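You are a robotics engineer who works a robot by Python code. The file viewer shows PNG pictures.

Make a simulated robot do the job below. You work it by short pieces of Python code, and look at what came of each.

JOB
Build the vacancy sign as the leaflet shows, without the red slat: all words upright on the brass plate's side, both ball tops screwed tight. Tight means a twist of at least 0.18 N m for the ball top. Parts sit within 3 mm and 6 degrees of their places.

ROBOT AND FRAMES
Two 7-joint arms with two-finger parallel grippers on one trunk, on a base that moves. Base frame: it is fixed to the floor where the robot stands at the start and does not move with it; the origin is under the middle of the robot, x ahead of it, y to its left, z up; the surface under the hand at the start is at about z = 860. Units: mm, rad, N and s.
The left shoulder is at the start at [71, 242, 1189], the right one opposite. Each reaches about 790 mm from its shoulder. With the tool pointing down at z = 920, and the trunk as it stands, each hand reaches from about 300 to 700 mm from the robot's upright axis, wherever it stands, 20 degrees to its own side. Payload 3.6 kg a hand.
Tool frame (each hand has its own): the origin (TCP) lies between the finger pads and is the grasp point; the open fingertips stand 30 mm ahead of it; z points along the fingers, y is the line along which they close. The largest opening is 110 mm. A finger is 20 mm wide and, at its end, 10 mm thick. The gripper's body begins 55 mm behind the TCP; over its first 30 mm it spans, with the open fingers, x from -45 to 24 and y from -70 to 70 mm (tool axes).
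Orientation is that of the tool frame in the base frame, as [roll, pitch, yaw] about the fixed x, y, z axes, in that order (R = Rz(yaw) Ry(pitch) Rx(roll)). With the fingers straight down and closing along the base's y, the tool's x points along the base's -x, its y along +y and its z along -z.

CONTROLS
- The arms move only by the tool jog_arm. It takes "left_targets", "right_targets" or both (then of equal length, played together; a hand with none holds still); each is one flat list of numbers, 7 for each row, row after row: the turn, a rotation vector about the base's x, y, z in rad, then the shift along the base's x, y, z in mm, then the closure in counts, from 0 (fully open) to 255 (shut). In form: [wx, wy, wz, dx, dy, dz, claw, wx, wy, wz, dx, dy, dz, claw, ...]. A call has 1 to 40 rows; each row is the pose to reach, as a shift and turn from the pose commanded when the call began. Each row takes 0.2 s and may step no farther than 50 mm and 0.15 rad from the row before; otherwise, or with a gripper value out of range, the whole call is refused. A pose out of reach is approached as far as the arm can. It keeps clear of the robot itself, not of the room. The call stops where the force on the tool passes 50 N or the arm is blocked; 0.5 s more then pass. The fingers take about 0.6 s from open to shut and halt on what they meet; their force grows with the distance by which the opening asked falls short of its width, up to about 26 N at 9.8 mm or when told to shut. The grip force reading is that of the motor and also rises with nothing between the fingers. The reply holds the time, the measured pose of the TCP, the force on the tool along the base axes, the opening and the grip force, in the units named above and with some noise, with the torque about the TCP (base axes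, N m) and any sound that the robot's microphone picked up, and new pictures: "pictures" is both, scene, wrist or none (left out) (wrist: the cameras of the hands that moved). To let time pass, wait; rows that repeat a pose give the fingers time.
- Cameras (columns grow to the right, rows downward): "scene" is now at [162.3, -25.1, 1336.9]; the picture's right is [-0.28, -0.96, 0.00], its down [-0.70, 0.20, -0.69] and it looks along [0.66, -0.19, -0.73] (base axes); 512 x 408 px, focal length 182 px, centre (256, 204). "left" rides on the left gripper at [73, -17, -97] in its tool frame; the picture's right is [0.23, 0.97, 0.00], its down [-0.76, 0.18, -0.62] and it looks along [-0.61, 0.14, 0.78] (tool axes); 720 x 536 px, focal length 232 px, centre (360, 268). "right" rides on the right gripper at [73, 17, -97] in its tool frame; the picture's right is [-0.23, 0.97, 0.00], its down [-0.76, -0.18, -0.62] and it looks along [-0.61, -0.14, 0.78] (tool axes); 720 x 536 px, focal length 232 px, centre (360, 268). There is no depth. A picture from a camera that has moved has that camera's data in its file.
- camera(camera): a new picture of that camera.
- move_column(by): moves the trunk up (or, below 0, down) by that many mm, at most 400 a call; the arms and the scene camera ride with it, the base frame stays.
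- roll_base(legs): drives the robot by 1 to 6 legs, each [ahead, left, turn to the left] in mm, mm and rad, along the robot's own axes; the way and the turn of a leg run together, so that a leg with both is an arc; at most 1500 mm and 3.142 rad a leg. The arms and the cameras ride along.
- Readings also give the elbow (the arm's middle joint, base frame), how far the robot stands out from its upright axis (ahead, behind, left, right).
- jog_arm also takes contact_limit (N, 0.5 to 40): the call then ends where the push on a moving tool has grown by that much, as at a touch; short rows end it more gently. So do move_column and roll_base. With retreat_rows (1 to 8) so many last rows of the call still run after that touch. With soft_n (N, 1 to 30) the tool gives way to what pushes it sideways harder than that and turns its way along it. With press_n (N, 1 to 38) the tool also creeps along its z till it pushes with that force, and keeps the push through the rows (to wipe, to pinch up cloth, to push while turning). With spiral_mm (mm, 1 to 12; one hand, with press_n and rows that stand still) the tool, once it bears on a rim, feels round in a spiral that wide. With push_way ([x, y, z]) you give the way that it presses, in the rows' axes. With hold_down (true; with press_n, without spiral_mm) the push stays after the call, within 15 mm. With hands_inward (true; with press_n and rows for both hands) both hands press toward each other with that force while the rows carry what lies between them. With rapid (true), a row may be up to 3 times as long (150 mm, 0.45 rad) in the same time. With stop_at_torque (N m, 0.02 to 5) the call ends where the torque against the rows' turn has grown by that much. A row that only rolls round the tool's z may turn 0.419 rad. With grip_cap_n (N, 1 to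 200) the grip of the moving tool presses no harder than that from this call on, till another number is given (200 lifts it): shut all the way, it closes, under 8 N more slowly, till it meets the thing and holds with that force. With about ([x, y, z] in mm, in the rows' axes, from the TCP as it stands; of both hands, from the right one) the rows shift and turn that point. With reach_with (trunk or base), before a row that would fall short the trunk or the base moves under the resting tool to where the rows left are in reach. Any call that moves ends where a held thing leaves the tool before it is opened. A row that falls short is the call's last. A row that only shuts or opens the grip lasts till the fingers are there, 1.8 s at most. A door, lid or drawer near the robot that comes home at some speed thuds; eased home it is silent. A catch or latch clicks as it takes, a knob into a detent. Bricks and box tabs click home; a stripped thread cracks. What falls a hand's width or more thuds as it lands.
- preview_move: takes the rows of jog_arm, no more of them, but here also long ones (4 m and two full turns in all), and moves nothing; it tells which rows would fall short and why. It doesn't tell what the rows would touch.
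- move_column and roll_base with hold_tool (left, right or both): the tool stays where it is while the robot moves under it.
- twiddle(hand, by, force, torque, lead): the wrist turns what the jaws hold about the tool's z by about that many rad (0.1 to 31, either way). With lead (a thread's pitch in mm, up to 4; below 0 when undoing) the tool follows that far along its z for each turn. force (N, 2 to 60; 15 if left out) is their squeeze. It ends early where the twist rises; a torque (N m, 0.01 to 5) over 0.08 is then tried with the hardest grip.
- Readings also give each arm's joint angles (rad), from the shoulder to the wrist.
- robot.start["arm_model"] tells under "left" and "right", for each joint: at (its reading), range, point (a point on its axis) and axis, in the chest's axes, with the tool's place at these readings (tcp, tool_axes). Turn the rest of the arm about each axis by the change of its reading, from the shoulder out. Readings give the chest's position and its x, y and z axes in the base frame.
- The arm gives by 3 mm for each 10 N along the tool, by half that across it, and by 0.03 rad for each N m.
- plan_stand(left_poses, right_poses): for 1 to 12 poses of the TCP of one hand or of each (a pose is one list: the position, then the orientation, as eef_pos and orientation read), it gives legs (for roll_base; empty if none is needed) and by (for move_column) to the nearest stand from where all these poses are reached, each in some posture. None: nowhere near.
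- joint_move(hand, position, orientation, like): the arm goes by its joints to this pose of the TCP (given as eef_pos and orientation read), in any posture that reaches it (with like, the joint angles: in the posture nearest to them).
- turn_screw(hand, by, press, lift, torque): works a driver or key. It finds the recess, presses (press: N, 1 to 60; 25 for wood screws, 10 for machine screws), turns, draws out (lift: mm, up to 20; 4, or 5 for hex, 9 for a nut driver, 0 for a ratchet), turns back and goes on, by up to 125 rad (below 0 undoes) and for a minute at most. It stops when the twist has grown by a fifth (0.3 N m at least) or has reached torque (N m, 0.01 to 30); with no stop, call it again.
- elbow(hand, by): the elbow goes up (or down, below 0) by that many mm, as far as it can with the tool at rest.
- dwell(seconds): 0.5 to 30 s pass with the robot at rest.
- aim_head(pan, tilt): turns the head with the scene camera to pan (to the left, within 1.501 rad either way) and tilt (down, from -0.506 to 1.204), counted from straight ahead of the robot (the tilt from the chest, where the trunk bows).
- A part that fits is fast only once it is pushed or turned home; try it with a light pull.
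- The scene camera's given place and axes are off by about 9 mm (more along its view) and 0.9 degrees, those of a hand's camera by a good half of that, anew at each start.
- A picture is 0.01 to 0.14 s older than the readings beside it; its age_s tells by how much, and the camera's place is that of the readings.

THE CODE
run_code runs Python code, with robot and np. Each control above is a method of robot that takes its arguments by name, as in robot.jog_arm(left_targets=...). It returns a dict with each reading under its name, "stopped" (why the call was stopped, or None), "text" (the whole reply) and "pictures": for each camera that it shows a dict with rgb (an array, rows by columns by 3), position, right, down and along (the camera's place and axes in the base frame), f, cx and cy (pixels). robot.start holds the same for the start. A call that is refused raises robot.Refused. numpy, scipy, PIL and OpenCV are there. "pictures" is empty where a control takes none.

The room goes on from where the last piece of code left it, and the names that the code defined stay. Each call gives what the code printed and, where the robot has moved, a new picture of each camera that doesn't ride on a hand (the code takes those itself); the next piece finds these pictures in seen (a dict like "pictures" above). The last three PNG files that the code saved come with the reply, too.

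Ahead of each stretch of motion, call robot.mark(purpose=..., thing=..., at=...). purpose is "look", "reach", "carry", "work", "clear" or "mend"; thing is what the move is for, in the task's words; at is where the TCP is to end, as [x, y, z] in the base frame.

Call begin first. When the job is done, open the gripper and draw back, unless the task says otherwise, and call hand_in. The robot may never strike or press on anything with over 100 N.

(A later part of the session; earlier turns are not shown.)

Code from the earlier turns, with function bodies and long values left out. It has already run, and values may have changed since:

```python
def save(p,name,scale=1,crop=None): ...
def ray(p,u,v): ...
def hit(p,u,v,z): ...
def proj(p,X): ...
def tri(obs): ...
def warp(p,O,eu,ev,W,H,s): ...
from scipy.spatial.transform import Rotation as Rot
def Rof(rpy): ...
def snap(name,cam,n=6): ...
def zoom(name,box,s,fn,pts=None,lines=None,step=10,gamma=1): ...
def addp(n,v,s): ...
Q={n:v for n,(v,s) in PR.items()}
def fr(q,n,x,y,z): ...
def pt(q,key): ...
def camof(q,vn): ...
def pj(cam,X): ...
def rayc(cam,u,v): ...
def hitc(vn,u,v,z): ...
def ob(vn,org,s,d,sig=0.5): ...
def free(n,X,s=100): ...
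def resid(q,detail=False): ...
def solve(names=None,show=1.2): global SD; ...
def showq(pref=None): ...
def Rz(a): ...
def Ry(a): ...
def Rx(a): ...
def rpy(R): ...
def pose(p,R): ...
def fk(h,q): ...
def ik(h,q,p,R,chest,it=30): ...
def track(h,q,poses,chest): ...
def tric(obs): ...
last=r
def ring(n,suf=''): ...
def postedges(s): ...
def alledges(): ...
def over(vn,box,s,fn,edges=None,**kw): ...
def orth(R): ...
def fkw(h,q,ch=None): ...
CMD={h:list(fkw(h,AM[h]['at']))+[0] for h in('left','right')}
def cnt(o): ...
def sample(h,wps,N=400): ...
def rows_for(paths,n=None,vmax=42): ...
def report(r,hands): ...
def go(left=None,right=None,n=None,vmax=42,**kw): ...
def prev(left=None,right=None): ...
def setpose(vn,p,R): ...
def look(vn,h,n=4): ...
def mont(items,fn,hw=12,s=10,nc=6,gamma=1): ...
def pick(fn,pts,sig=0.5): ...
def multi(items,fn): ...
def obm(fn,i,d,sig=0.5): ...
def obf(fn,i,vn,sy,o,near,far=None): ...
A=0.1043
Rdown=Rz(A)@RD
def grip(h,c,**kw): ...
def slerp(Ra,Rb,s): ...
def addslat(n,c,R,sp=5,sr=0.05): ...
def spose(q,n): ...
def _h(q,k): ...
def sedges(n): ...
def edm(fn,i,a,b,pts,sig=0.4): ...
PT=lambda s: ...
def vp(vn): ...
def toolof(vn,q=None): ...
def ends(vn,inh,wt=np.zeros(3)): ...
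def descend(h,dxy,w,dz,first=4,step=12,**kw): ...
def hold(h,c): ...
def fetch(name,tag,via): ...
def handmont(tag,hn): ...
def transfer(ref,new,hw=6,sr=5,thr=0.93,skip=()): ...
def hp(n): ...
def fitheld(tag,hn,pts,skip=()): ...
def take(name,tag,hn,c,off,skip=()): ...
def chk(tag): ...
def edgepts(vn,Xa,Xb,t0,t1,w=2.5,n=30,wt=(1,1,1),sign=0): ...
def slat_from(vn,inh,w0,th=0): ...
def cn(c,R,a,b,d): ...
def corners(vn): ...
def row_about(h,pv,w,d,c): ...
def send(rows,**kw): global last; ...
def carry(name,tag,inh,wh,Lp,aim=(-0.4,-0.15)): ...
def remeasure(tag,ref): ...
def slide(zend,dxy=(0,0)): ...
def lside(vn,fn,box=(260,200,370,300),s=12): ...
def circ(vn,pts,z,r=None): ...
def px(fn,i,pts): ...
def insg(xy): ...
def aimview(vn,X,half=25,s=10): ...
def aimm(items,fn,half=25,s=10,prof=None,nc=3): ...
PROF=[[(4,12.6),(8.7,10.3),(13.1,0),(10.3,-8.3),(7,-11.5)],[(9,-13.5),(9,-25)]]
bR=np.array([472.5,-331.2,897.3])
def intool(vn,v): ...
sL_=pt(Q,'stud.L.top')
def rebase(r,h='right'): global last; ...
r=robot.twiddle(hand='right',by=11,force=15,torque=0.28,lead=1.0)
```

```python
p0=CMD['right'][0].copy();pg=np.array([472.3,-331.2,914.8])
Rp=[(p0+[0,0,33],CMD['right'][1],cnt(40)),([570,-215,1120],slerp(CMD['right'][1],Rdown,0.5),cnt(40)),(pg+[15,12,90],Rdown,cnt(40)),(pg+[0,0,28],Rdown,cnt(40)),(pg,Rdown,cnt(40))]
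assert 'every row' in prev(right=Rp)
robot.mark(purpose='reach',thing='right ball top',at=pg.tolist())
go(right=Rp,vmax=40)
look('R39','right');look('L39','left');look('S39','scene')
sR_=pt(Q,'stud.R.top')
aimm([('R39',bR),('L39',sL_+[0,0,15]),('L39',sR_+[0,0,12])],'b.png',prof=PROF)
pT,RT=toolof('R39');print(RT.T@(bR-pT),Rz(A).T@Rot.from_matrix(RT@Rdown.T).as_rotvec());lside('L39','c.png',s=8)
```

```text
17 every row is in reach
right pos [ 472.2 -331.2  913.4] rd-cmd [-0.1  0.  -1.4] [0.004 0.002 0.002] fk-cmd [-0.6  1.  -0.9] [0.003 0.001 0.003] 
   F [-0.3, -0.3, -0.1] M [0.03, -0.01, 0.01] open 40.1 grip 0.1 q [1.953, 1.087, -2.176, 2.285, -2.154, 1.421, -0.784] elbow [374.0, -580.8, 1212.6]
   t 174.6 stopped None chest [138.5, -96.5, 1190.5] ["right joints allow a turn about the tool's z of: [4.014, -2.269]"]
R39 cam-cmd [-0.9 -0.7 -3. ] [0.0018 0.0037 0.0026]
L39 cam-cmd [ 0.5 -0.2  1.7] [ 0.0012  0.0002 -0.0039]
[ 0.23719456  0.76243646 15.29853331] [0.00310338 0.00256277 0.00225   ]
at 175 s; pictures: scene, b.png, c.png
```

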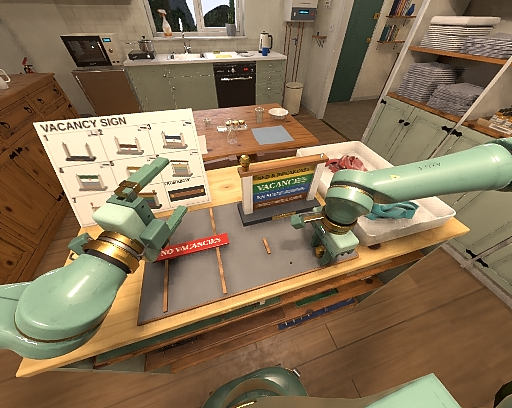

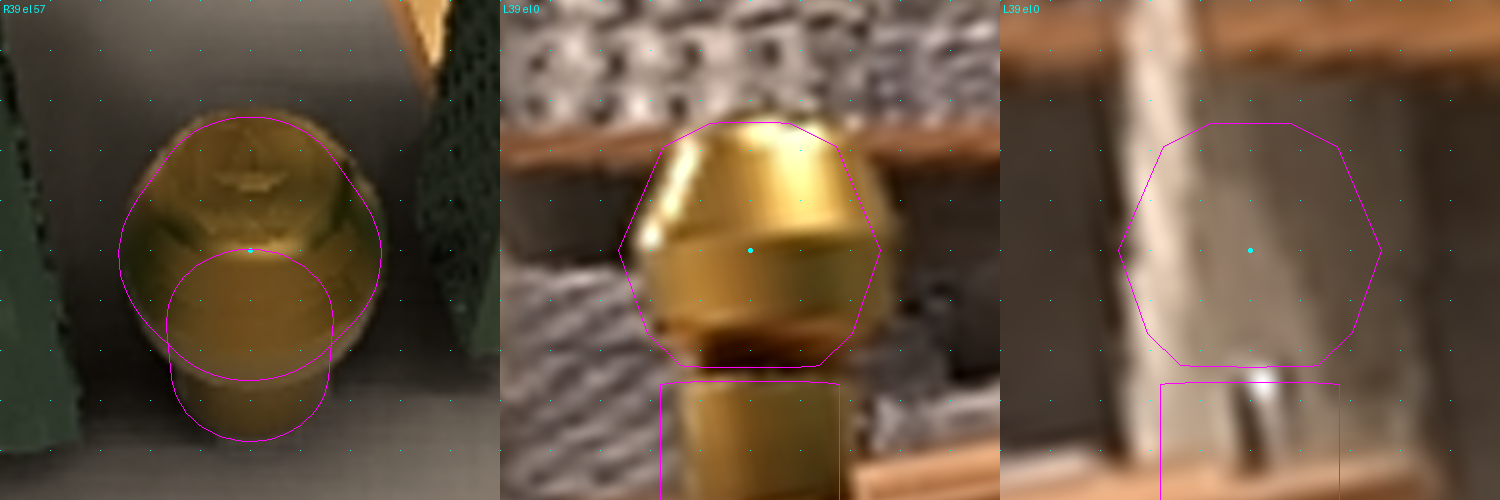

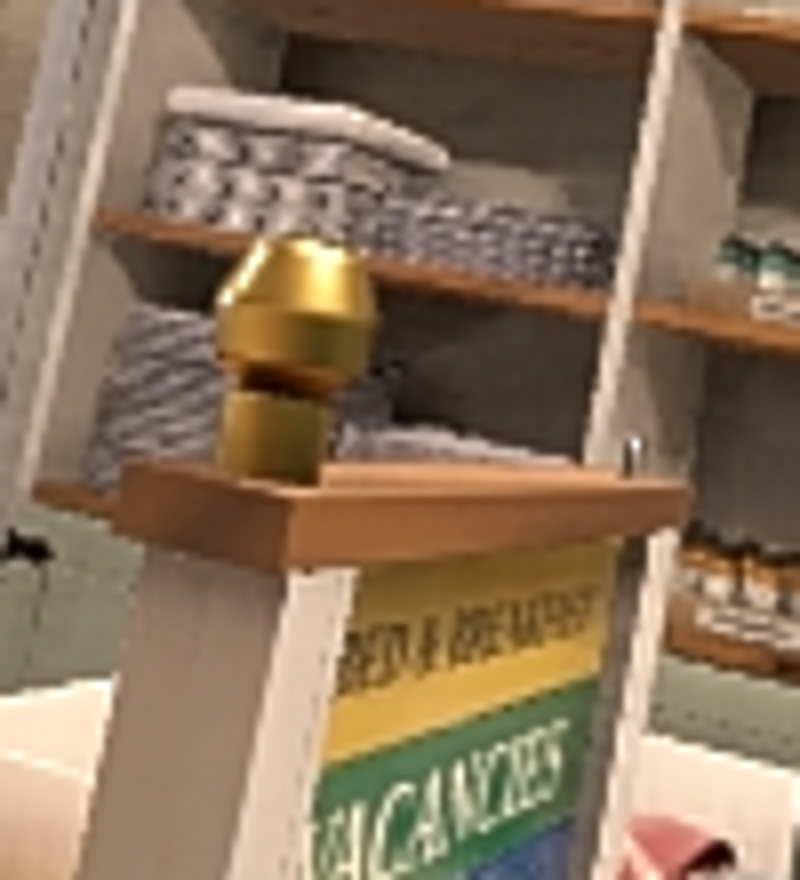

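```python
d=Rz(A)@[0.6,0.15,0];send({'right':[[0,0,0,d[0],d[1],0,cnt(31)]]})
r=grip('right',255);assert 22<r['right_opening']<28
look('R40','right')
p0=CMD['right'][0].copy();hover=fr(Q,'sg',0,-Q['hs'],1127)
Rp=[(p0+[0,0,35],Rdown,255),([535,-346,1065],Rdown,255),([635,-372,1136],Rdown,255),(hover+[0,0,8],Rdown,255),(hover+[0,0,3],Rdown,255)]
assert 'every row' in prev(right=Rp)
robot.mark(purpose='carry',thing='right ball top',at=hover.tolist())
rr=rows_for({'right':Rp})['right'];rr=np.r_[rr,[rr[-1]-[0,0,0,0,0,3,0]]]
send({'right':rr})
look('R41','right');look('L41','left')
aimm([('R40',intool('R40',[0,0,15.6])),('R41',intool('R41',[0,0,15.6]))],'b.png',prof=PROF,half=32,nc=2)
over('R41',(220,130,500,330),5,'a.png',edges=ring('r2')+ring('bd')+[('stud.R.top','r2.HR')],step=20)
aimm([('R41',sR_),('L41',sR_+[0,0,15])],'c.png',half=32,nc=2)
```

```text
right pos [ 472.9 -329.3  913.3] rd-cmd [ 0.   1.7 -1.5] [0.004 0.001 0.005] fk-cmd [-0.7  0.8 -0.7] [0.004 0.002 0.004] 
   F [0.0, -1.3, -0.8] M [0.0, -0.02, -0.02] open 31.3 grip 0.1 q [1.953, 1.087, -2.175, 2.283, -2.152, 1.421, -0.787] elbow [374.0, -580.8, 1212.6]
   t 175.1 stopped None chest [138.5, -96.5, 1190.5] ["right joints allow a turn about the tool's z of: [4.014, -2.269]"]
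right pos [ 473.3 -329.4  913.2] rd-cmd [ 0.4  1.6 -1.6] [0.004 0.003 0.005] fk-cmd [-0.3  0.3 -1.5] [0.003 0.004 0.002] 
   F [0.5, 0.0, 1.0] M [-0.01, 0.03, -0.03] open 25.4 grip 26.0 q [1.951, 1.086, -2.175, 2.279, -2.15, 1.421, -0.789] elbow [374.0, -580.8, 1212.6]
   t 175.7 stopped None chest [138.4, -96.5, 1190.5] ['left_mean force: [0.18, 0.13, 0.09]', 'right_mean force: [0.05, -0.42, 0.93]', "right joints allow a turn about the tool's z of: [4.014, -2.269]"]
R40 cam-cmd [-0.7  0.2 -1. ] [0.0023 0.0037 0.0014]
11 every row is in reach
right pos [ 670.  -380.6 1125.6] rd-cmd [ 1.  -0.6 -1.4] [0.004 0.001 0.005] fk-cmd [ 1.1  0.3 -2.8] [0.002 0.003 0.004] 
   F [-0.7, 0.1, -0.3] M [0.0, 0.01, 0.02] open 25.4 grip 26.1 q [2.265, 0.778, -2.073, 1.337, -1.791, 1.913, -1.731] elbow [414.1, -514.5, 1304.0]
   t 178.5 stopped None chest [137.3, -96.7, 1192.7] ["right joints allow a turn about the tool's z of: [5.061, -1.222]"]
R41 cam-cmd [ 1.6 -0.6  0. ] [0.0011 0.0016 0.0048]
L41 cam-cmd [ 0.7 -0.1  1.4] [ 0.0011  0.0006 -0.0039]
at 179 s; pictures: scene, b.png, a.png, c.png
```

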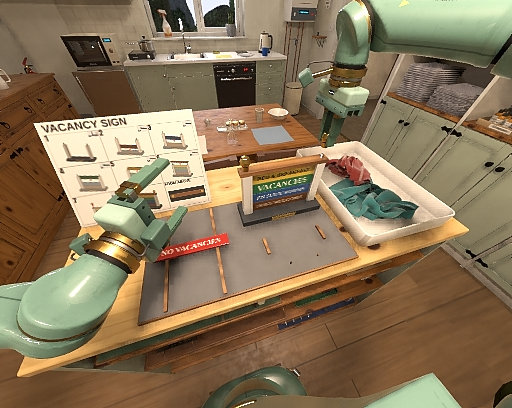

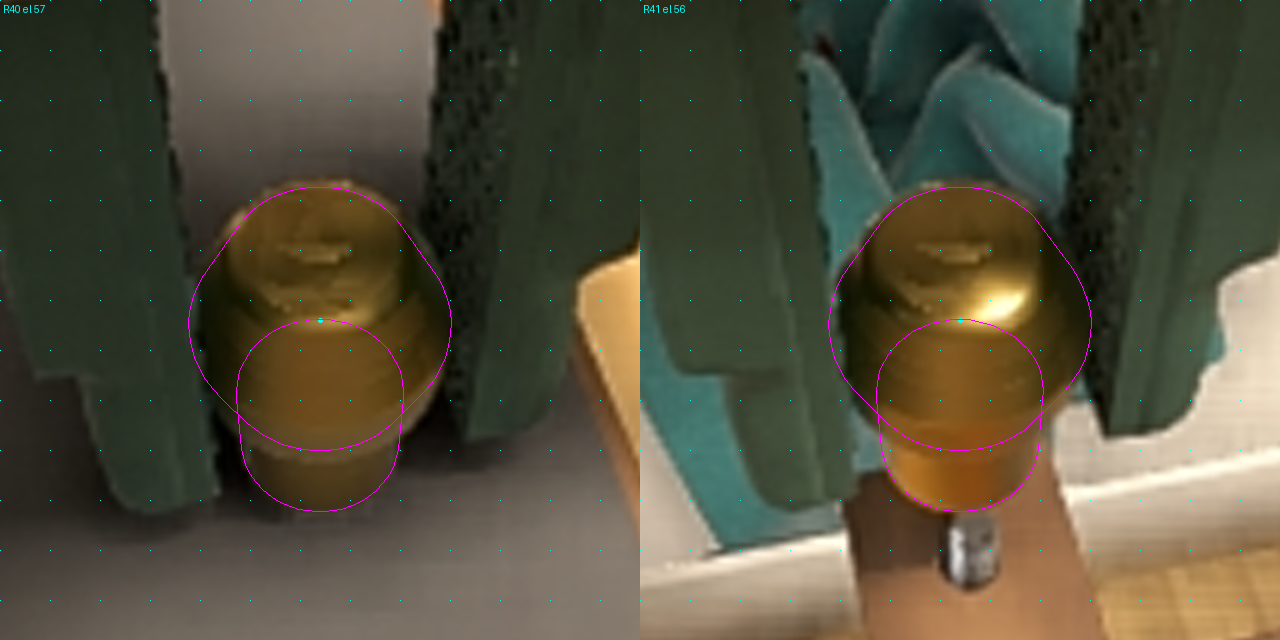

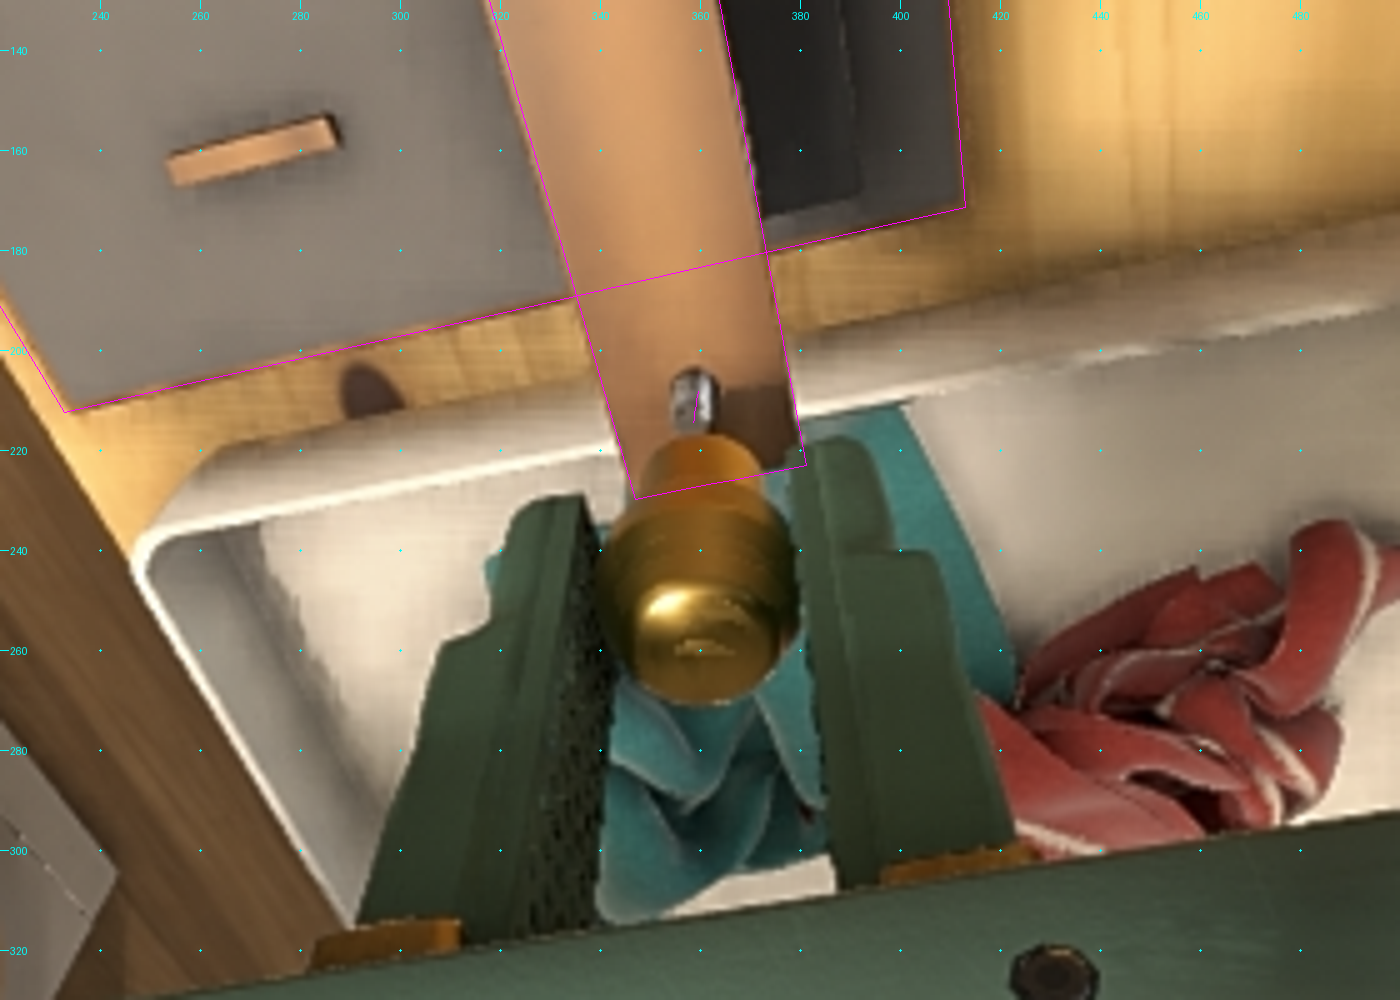

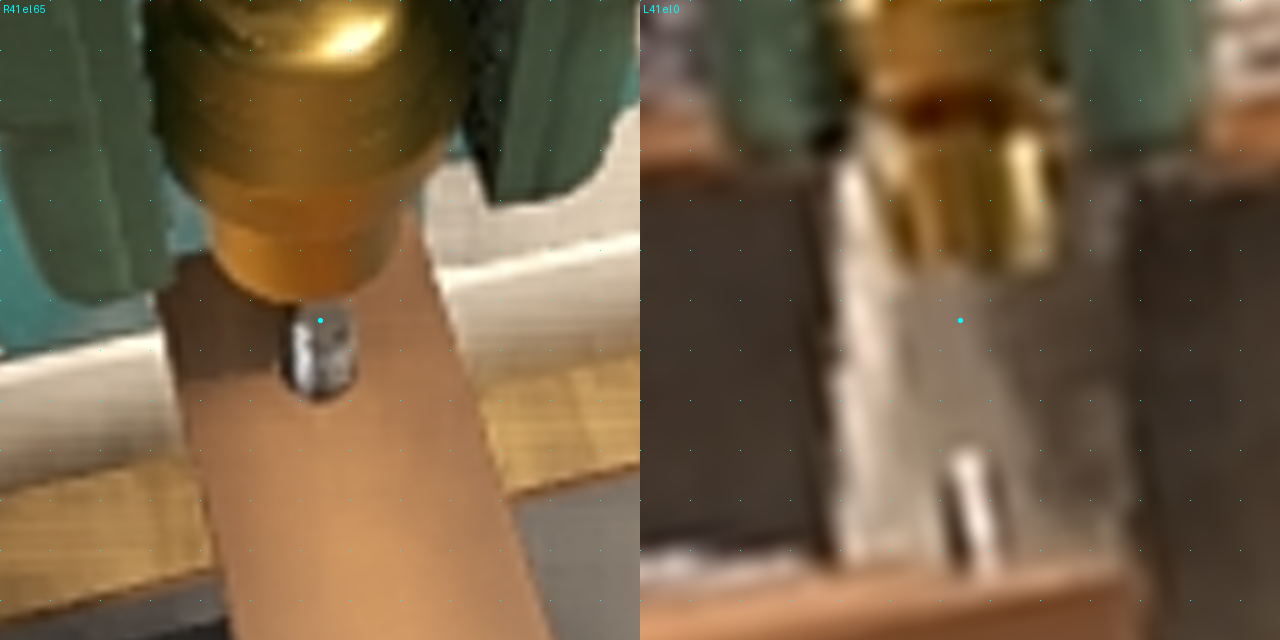

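```python
hb=hitc('R41',*(np.array([220,130])+np.array([694,383])/5),Q['r2_z'])
for nm,xy,z in(('stA',(167,157),880),('stB',(335,148),880),('bdc',(968,205),Q['bd_z']),('bdn',(70,410),Q['bd_z'])):
    uv=np.array([220,130])+np.array(xy)/5;free(nm,hitc('R41',*uv,z));ob('R41',(0,0),1,{nm:tuple(uv)},0.3)
d=Rz(A)@[-1.1,0.5,0]
robot.mark(purpose='carry',thing='right ball top',at=(CMD['right'][0]+d-[0,0,16.5]).tolist())
send({'right':[[-0.002,-0.001,0,d[0],d[1],-z,255] for z in(9,14,16.5)]})
look('R42','right');look('L42','left');transfer('R41','R42',thr=0.88);solve(vp('R42'),show=1.3)
pT,RT=toolof('R42');print('tool',insg(pT),pT[2],'rot',Rz(A).T@Rot.from_matrix(RT@Rdown.T).as_rotvec(),'foot',insg(intool('R42',[0,0,42])),'before',insg(intool('R41',[0,0,42])))
aimm([('R42',sR_),('L42',sR_+[0,0,15])],'c.png',half=32,nc=2)
```

```text
right pos [ 668.3 -379.8 1109.1] rd-cmd [ 0.5 -0.2 -1.4] [0.006 0.002 0.005] fk-cmd [ 0.2  1.  -2.7] [0.006 0.004 0.005] 
   F [-0.7, 0.2, 0.0] M [0.01, 0.03, -0.05] open 25.4 grip 25.6 q [2.236, 0.796, -2.065, 1.372, -1.794, 1.874, -1.693] elbow [412.2, -515.8, 1297.3]
   t 179.5 stopped None chest [137.2, -96.9, 1192.8] ["right joints allow a turn about the tool's z of: [5.061, -1.222]"]
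R42 cam-cmd [-0.1 -0.6 -0.4] [0.0037 0.0043 0.0026]
L42 cam-cmd [ 0.6 -0.3  1.5] [ 0.0013  0.0004 -0.0039]
R42 4 points
cost 314.9 n 953
tool [  -0.90528797 -109.16922354] 1109.6102122264701 rot [0.00303269 0.00193165 0.00391029] foot [  -0.98668421 -109.04202154] before [   1.23058652 -109.89976635]
at 180 s; pictures: scene, c.png
```

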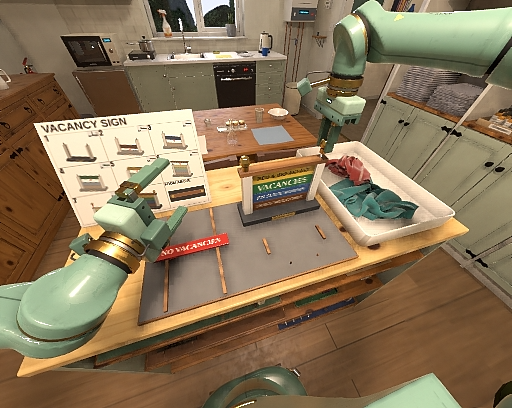

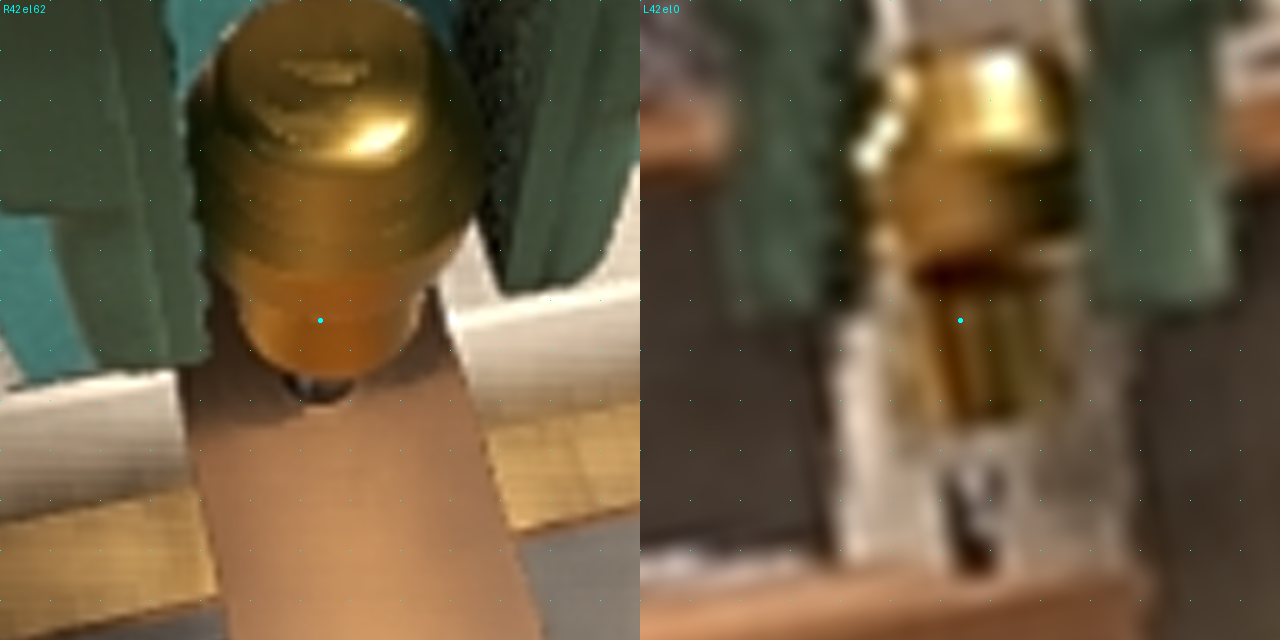

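```python
d=Rz(A)@[0.5,-0.1,0]
robot.mark(purpose='work',thing='right ball top',at=(CMD['right'][0]+d-[0,0,11]).tolist())
r=send({'right':[[0,0,-a,d[0],d[1],0,255] for a in np.r_[0.02,0.1,0.3,np.linspace(0.6,4.3,11)]]},press_n=4,stop_at_torque=0.15)
look('R43','right');look('L43','left')
aimm([('L43',sR_+[0,0,15]),('R43',intool('R43',[0,0,15.6]))],'b.png',half=32,s=10,nc=2)
```

```text
right pos [ 669.1 -380.2 1099. ] rd-cmd [  0.8  -0.6 -11.5] [-0.002  0.001 -0.003] fk-cmd [  0.5   0.4 -14.5] [-0.004  0.001 -0.003] 
   F [-0.7, -0.2, 3.4] M [0.02, -0.02, 0.06] open 25.4 grip 25.7 q [1.981, 0.852, -1.679, 1.386, -2.131, 2.094, 2.552] elbow [424.8, -525.7, 1248.7]
   t 182.8 stopped None chest [136.8, -96.6, 1192.8] ["right joints allow a turn about the tool's z of: [0.698, -5.585]"]
R43 cam-cmd [  1.5  -0.6 -12.1] [-0.0024 -0.0002 -0.0045]
L43 cam-cmd [0.  0.6 2. ] [ 0.0008 -0.0002 -0.0032]
at 183 s; pictures: scene, b.png
```

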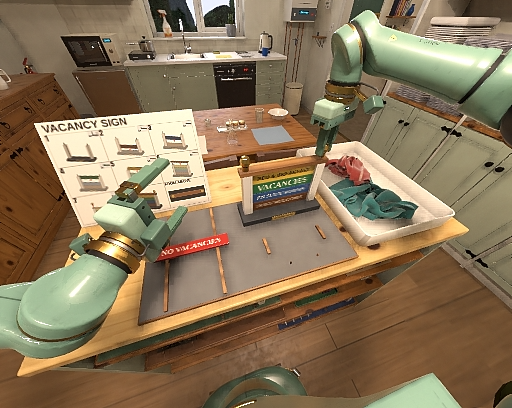

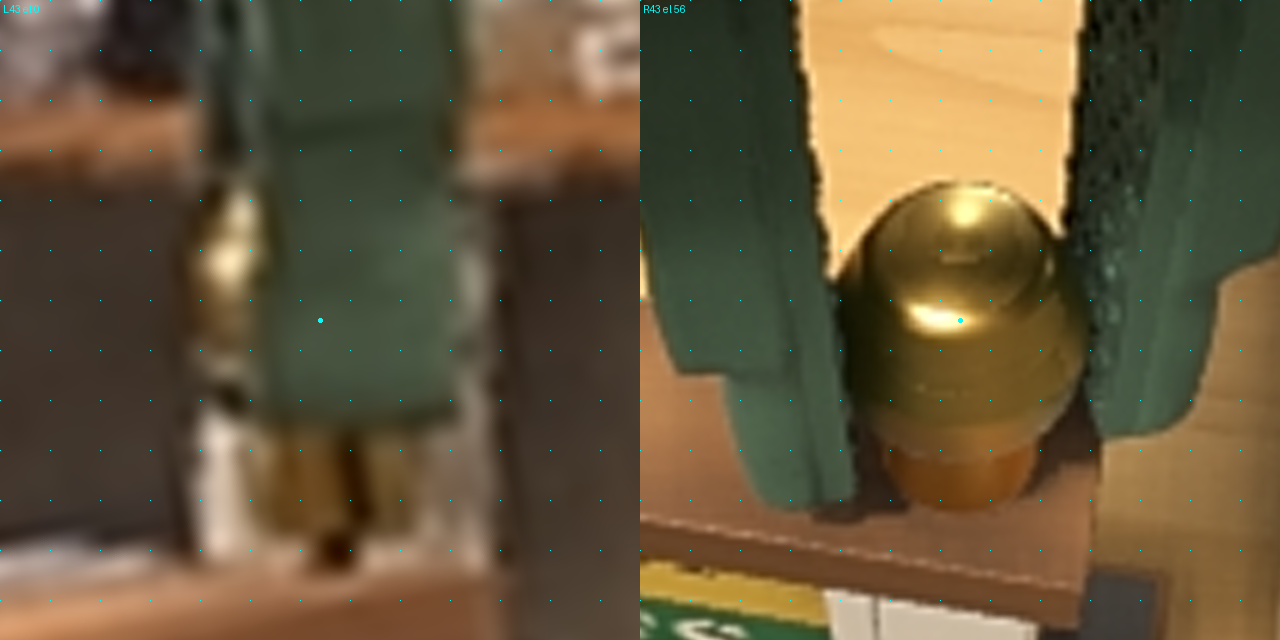

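```python
robot.mark(purpose='work',thing='right ball top',at=[669,-380,1095.3])
r=robot.twiddle(hand='right',by=31,force=15,torque=0.28,lead=1.0);print(r['stopped'],'\n',r['text']);rebase(r)
look('R44','right');look('L44','left');chk('44')
aimm([('L44',sR_+[0,0,15]),('R44',intool('R44',[0,0,15.6]))],'b.png',half=32,s=10,nc=2)
```

```text
the twist at the wrist rose to the torque asked for 
 time: 246.3
left_eef_pos: [535.6, -0.7, 1090.8]
left_orientation: [1.572, -0.001, 1.123]
left_wrist_force: [-0.2, 0.8, -0.2]
left_mean force: [0.03, -0.27, 0.16]
left_moment: [0.0, 0.03, 0.04]
left_opening: 109.9
left_grasp_force: 0.0
left_joint angles: [1.513, 0.777, -1.792, 2.445, -0.033, -1.368, 0.513]
left_elbow: [345.8, 368.5, 1137.1]
right_eef_pos: [669.9, -378.9, 1096.1]
right_orientation: [-3.131, -0.002, -0.231]
right_wrist_force: [0.1, 0.1, 0.1]
right_mean force: [0.55, -0.26, -0.12]
right_moment: [-0.03, 0.03, 0.0]
right_opening: 40.1
right_grasp_force: 0.0
right_joint angles: [2.028, 0.855, -1.758, 1.395, -2.047, 2.025, 0.188]
right_elbow: [418.9, -523.9, 1255.3]
trunk travel left (down, up): [-306.0, 457.0]
robot x, y, heading: [85.4, -100.0, 0.108]
stands out: [641.0, 328.0, 507.0, 527.0]
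chest position: [137.3, -96.7, 1192.7]
chest axes: [[0.9845, 0.1027, -0.1424], [-0.1037, 0.9946, 0.0001], [0.1416, 0.0147, 0.9898]]
head pan, tilt: [-0.284, 0.812]
fingers rolled: 22.707
strokes: 11
stopped: the twist at the wrist rose to the torque asked for
R44 cam-cmd [-1.2 -1.   0.5] [0.0012 0.0024 0.0006]
L44 cam-cmd [0.5 0.4 1.8] [ 0.0009  0.0002 -0.0031]
at 246 s; pictures: scene, c.png, b.png
```

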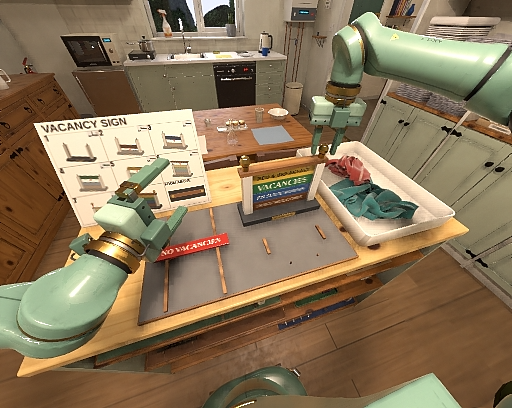

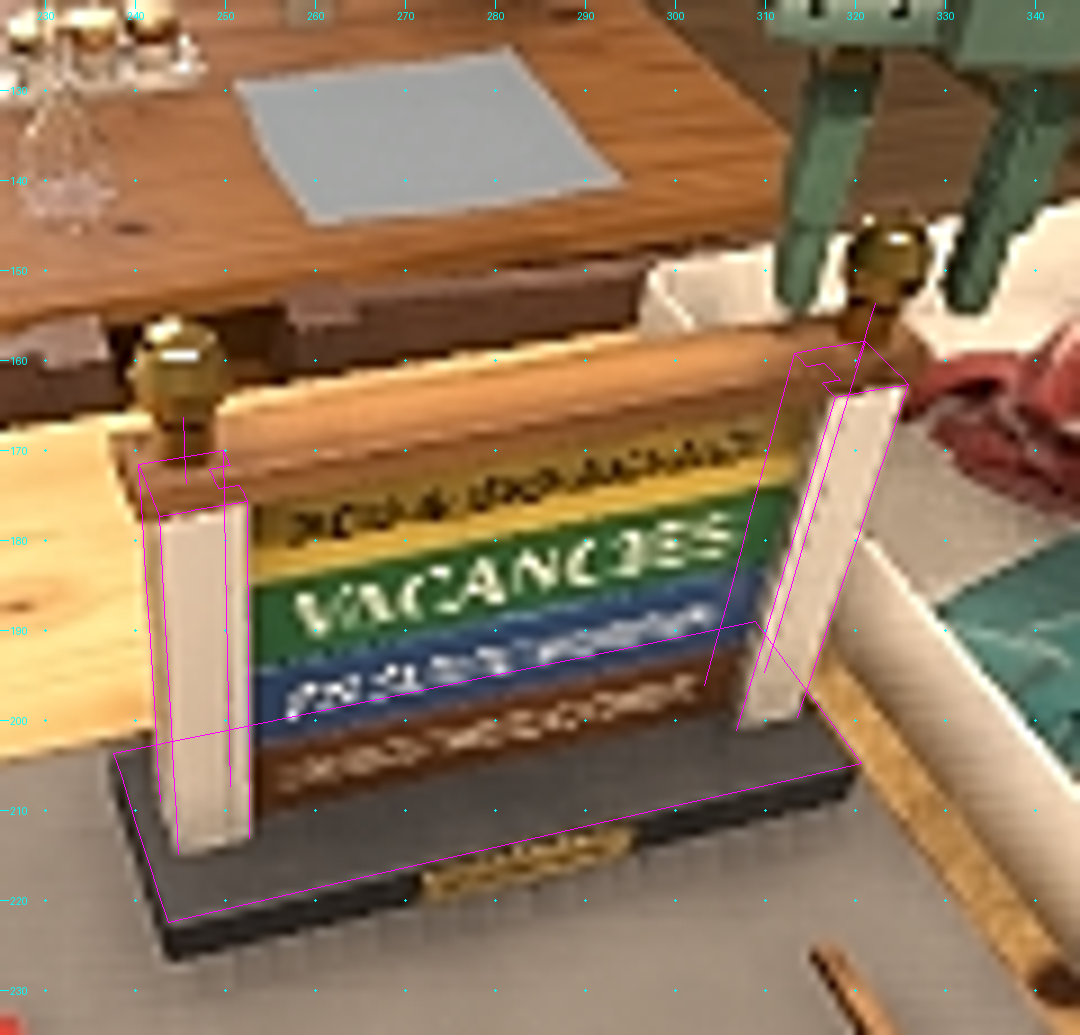

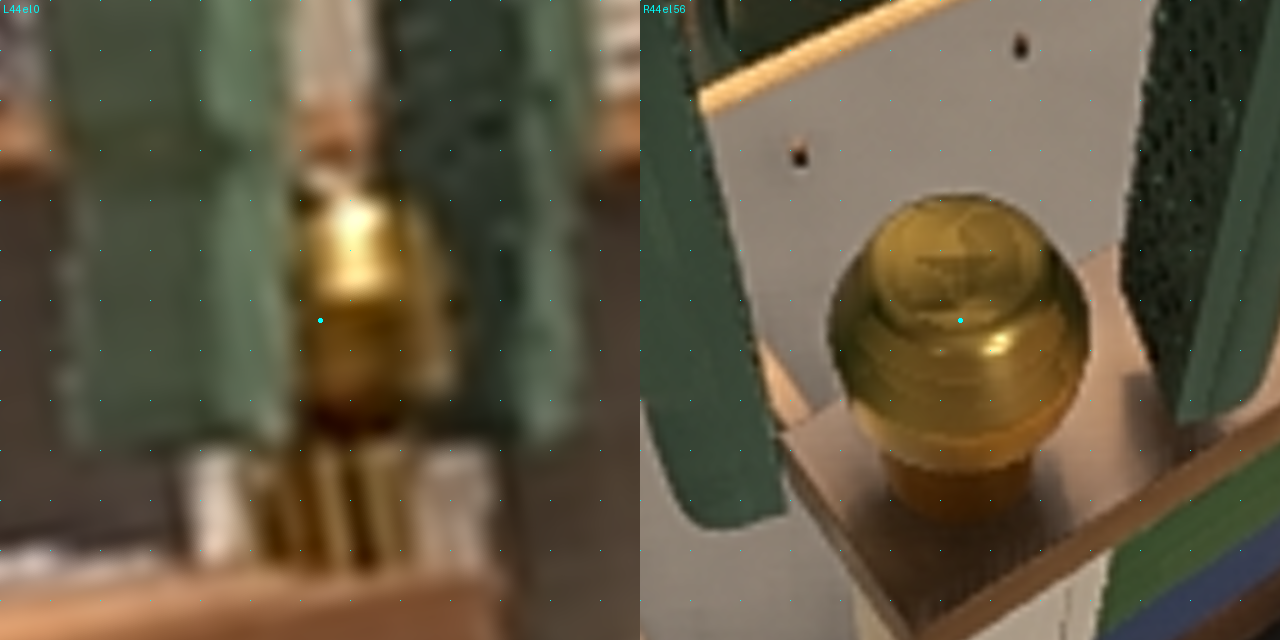

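```python
p0=CMD['right'][0].copy();R0_=CMD['right'][1]
Rp=[(p0+[0,0,40],R0_,cnt(70)),([530,-370,1180],R0_,0)]
assert 'every row' in prev(right=Rp)
robot.mark(purpose='clear',thing='vacancy sign',at=[530,-370,1180])
go(right=Rp,n=6)
look('L45','left');look('S45','scene');lside('L45','b.png',box=(215,195,365,305),s=8)
zoom('S45',(130,125,390,325),6,'a.png',step=500)
aimm([('L45',sL_+[0,0,10]),('L45',sR_+[0,0,10])],'c.png',half=40,s=8,nc=2)
```

```text
7 every row is in reach
right pos [ 527.9 -369.  1180.5] rd-cmd [-2.1  1.   0.5] [-0.002 -0.009  0.001] fk-cmd [-3.1  0.3 -0.6] [ 0.    -0.008  0.001] 
   F [0.2, 0.7, 0.0] M [0.02, -0.03, -0.01] open 109.0 grip 0.0 q [2.313, 1.101, -1.705, 1.932, -2.025, 2.314, 0.351] elbow [353.4, -583.9, 1282.8]
   t 248.2 stopped None chest [137.1, -96.7, 1192.8] ["right joints allow a turn about the tool's z of: [2.967, -3.316]"]
L45 cam-cmd [0.3 0.6 1.9] [ 0.0009 -0.0003 -0.0033]
at 248 s; pictures: scene, b.png, a.png, c.png
```

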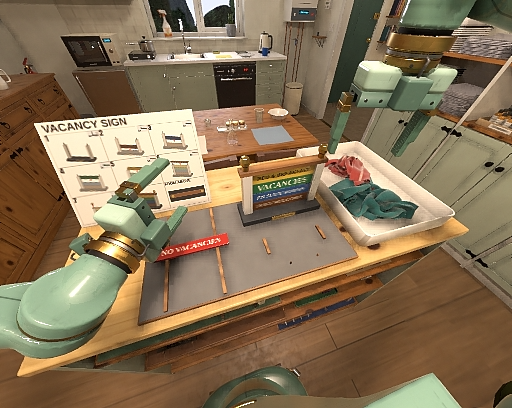

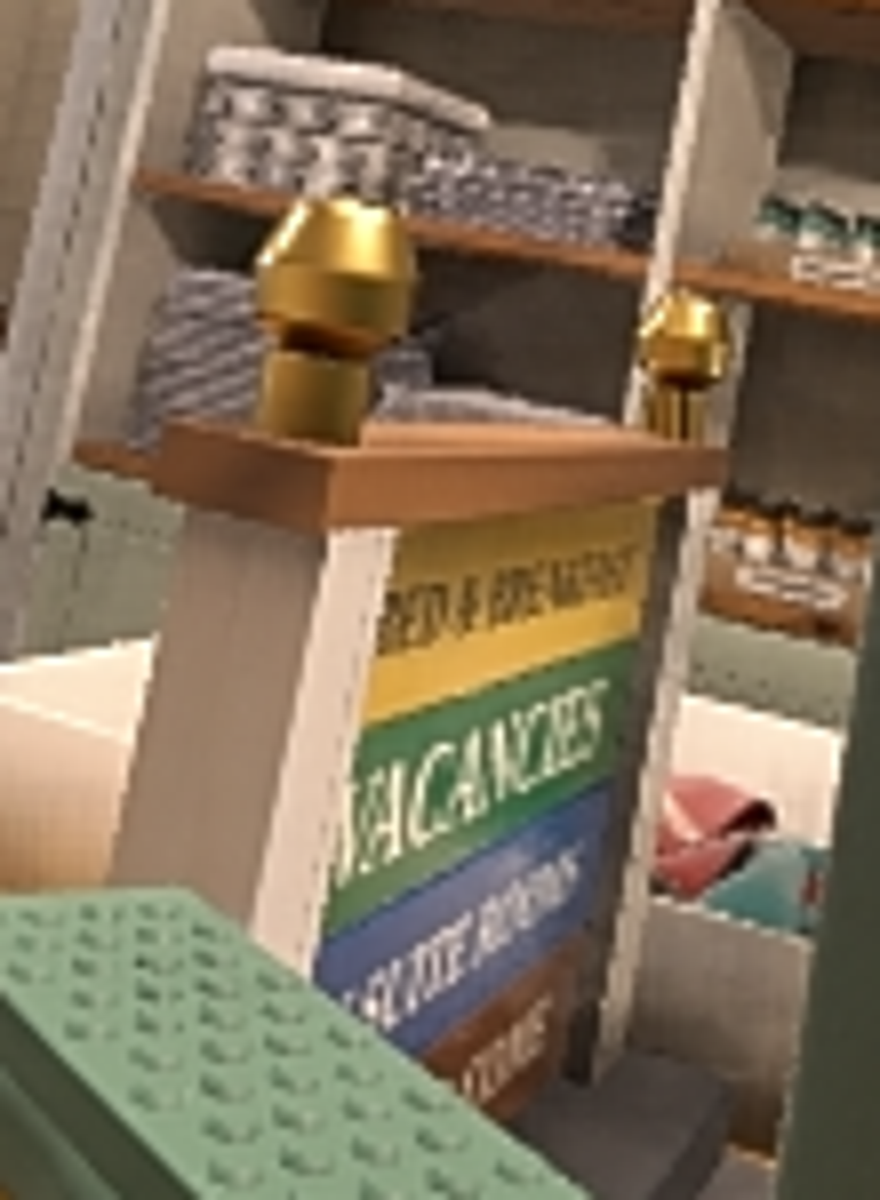

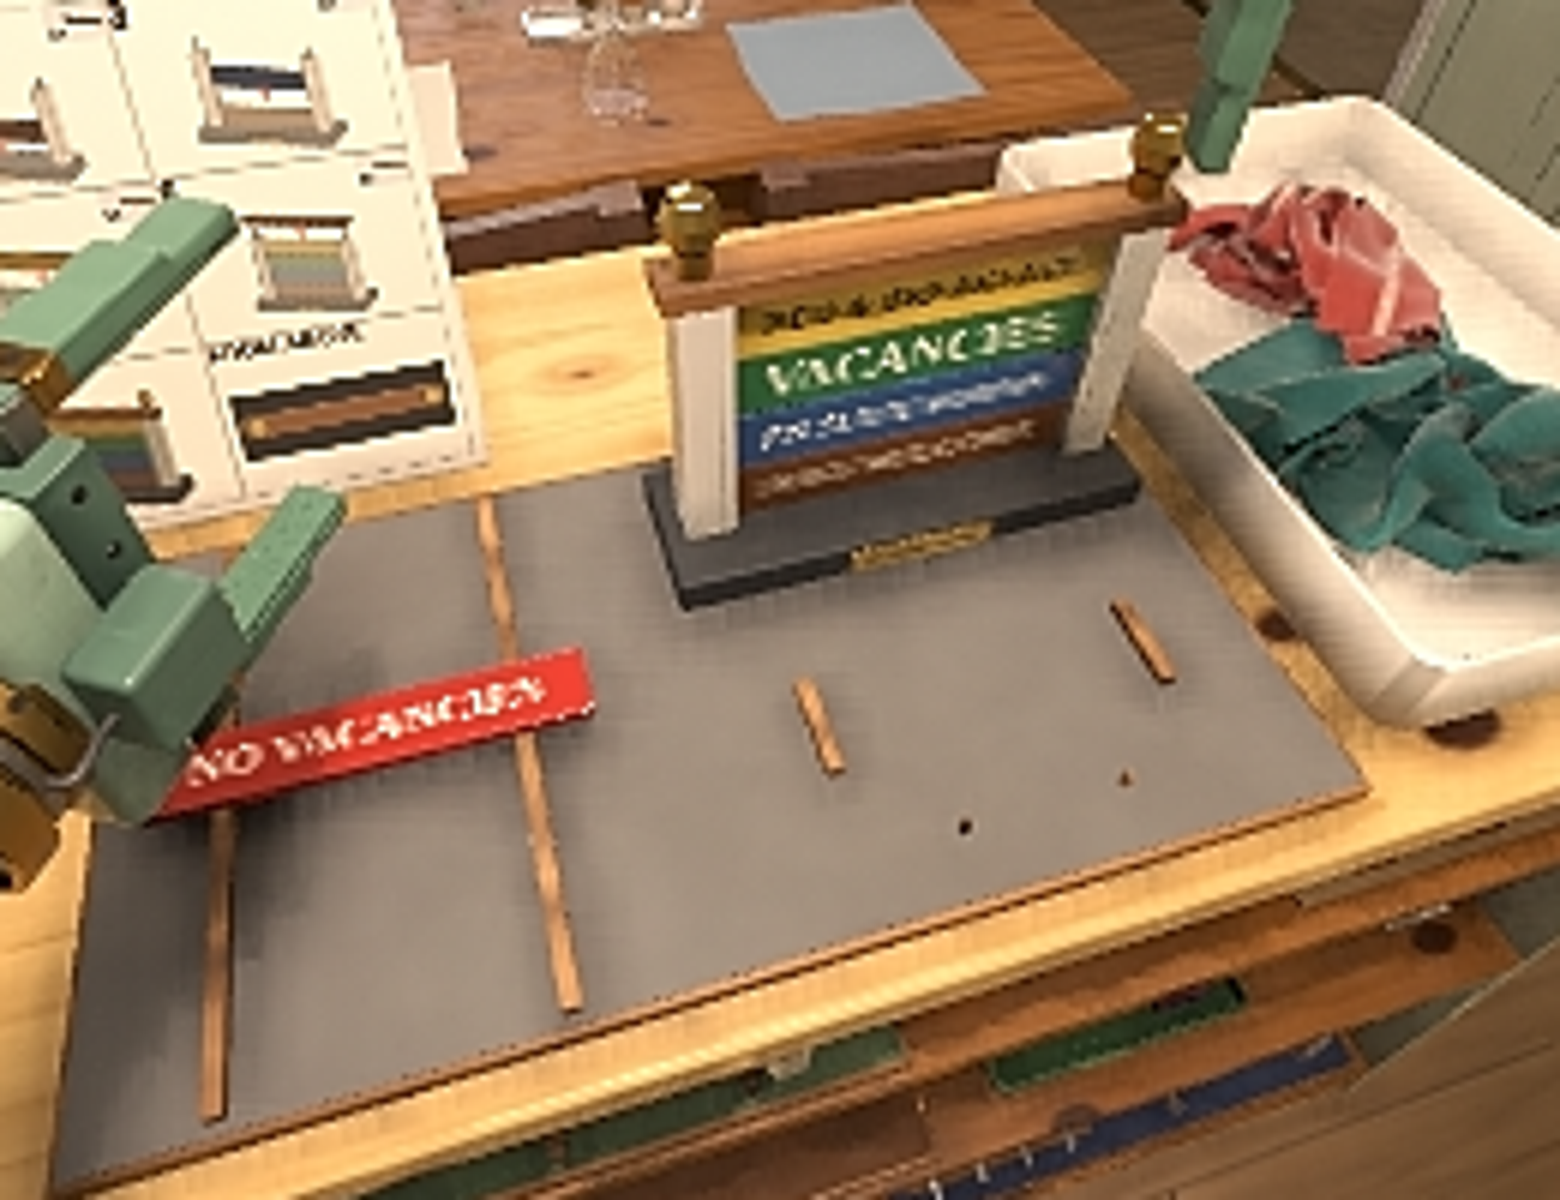

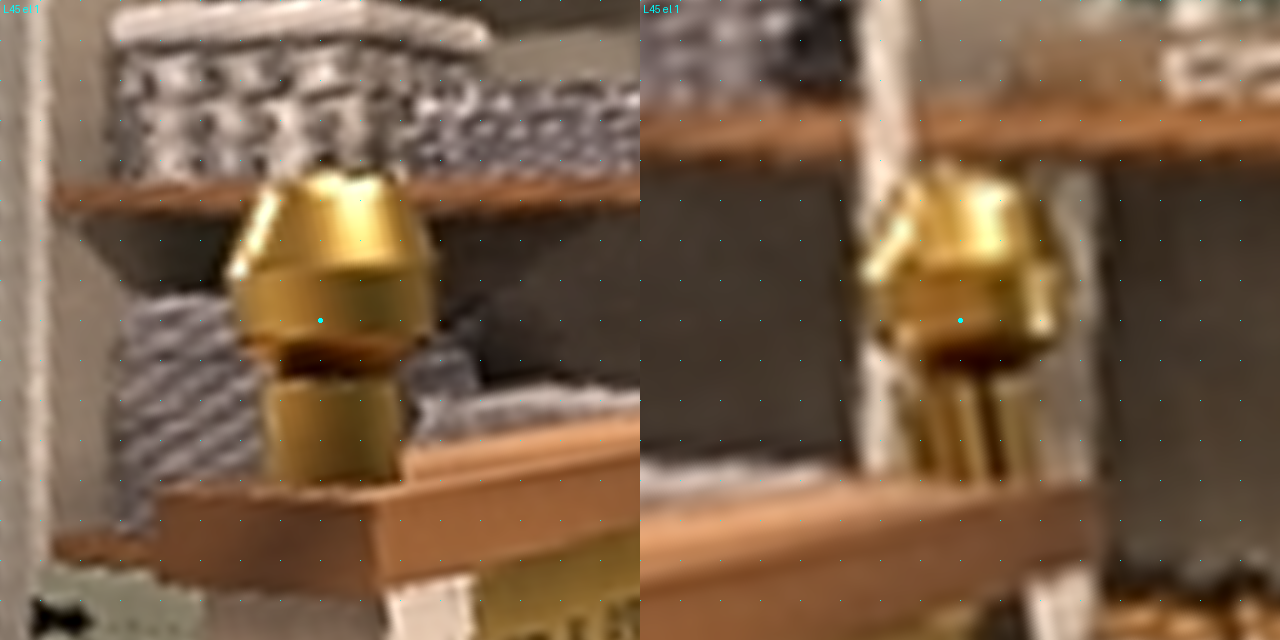

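Request:
hand_in()

```text
Handed in.
```

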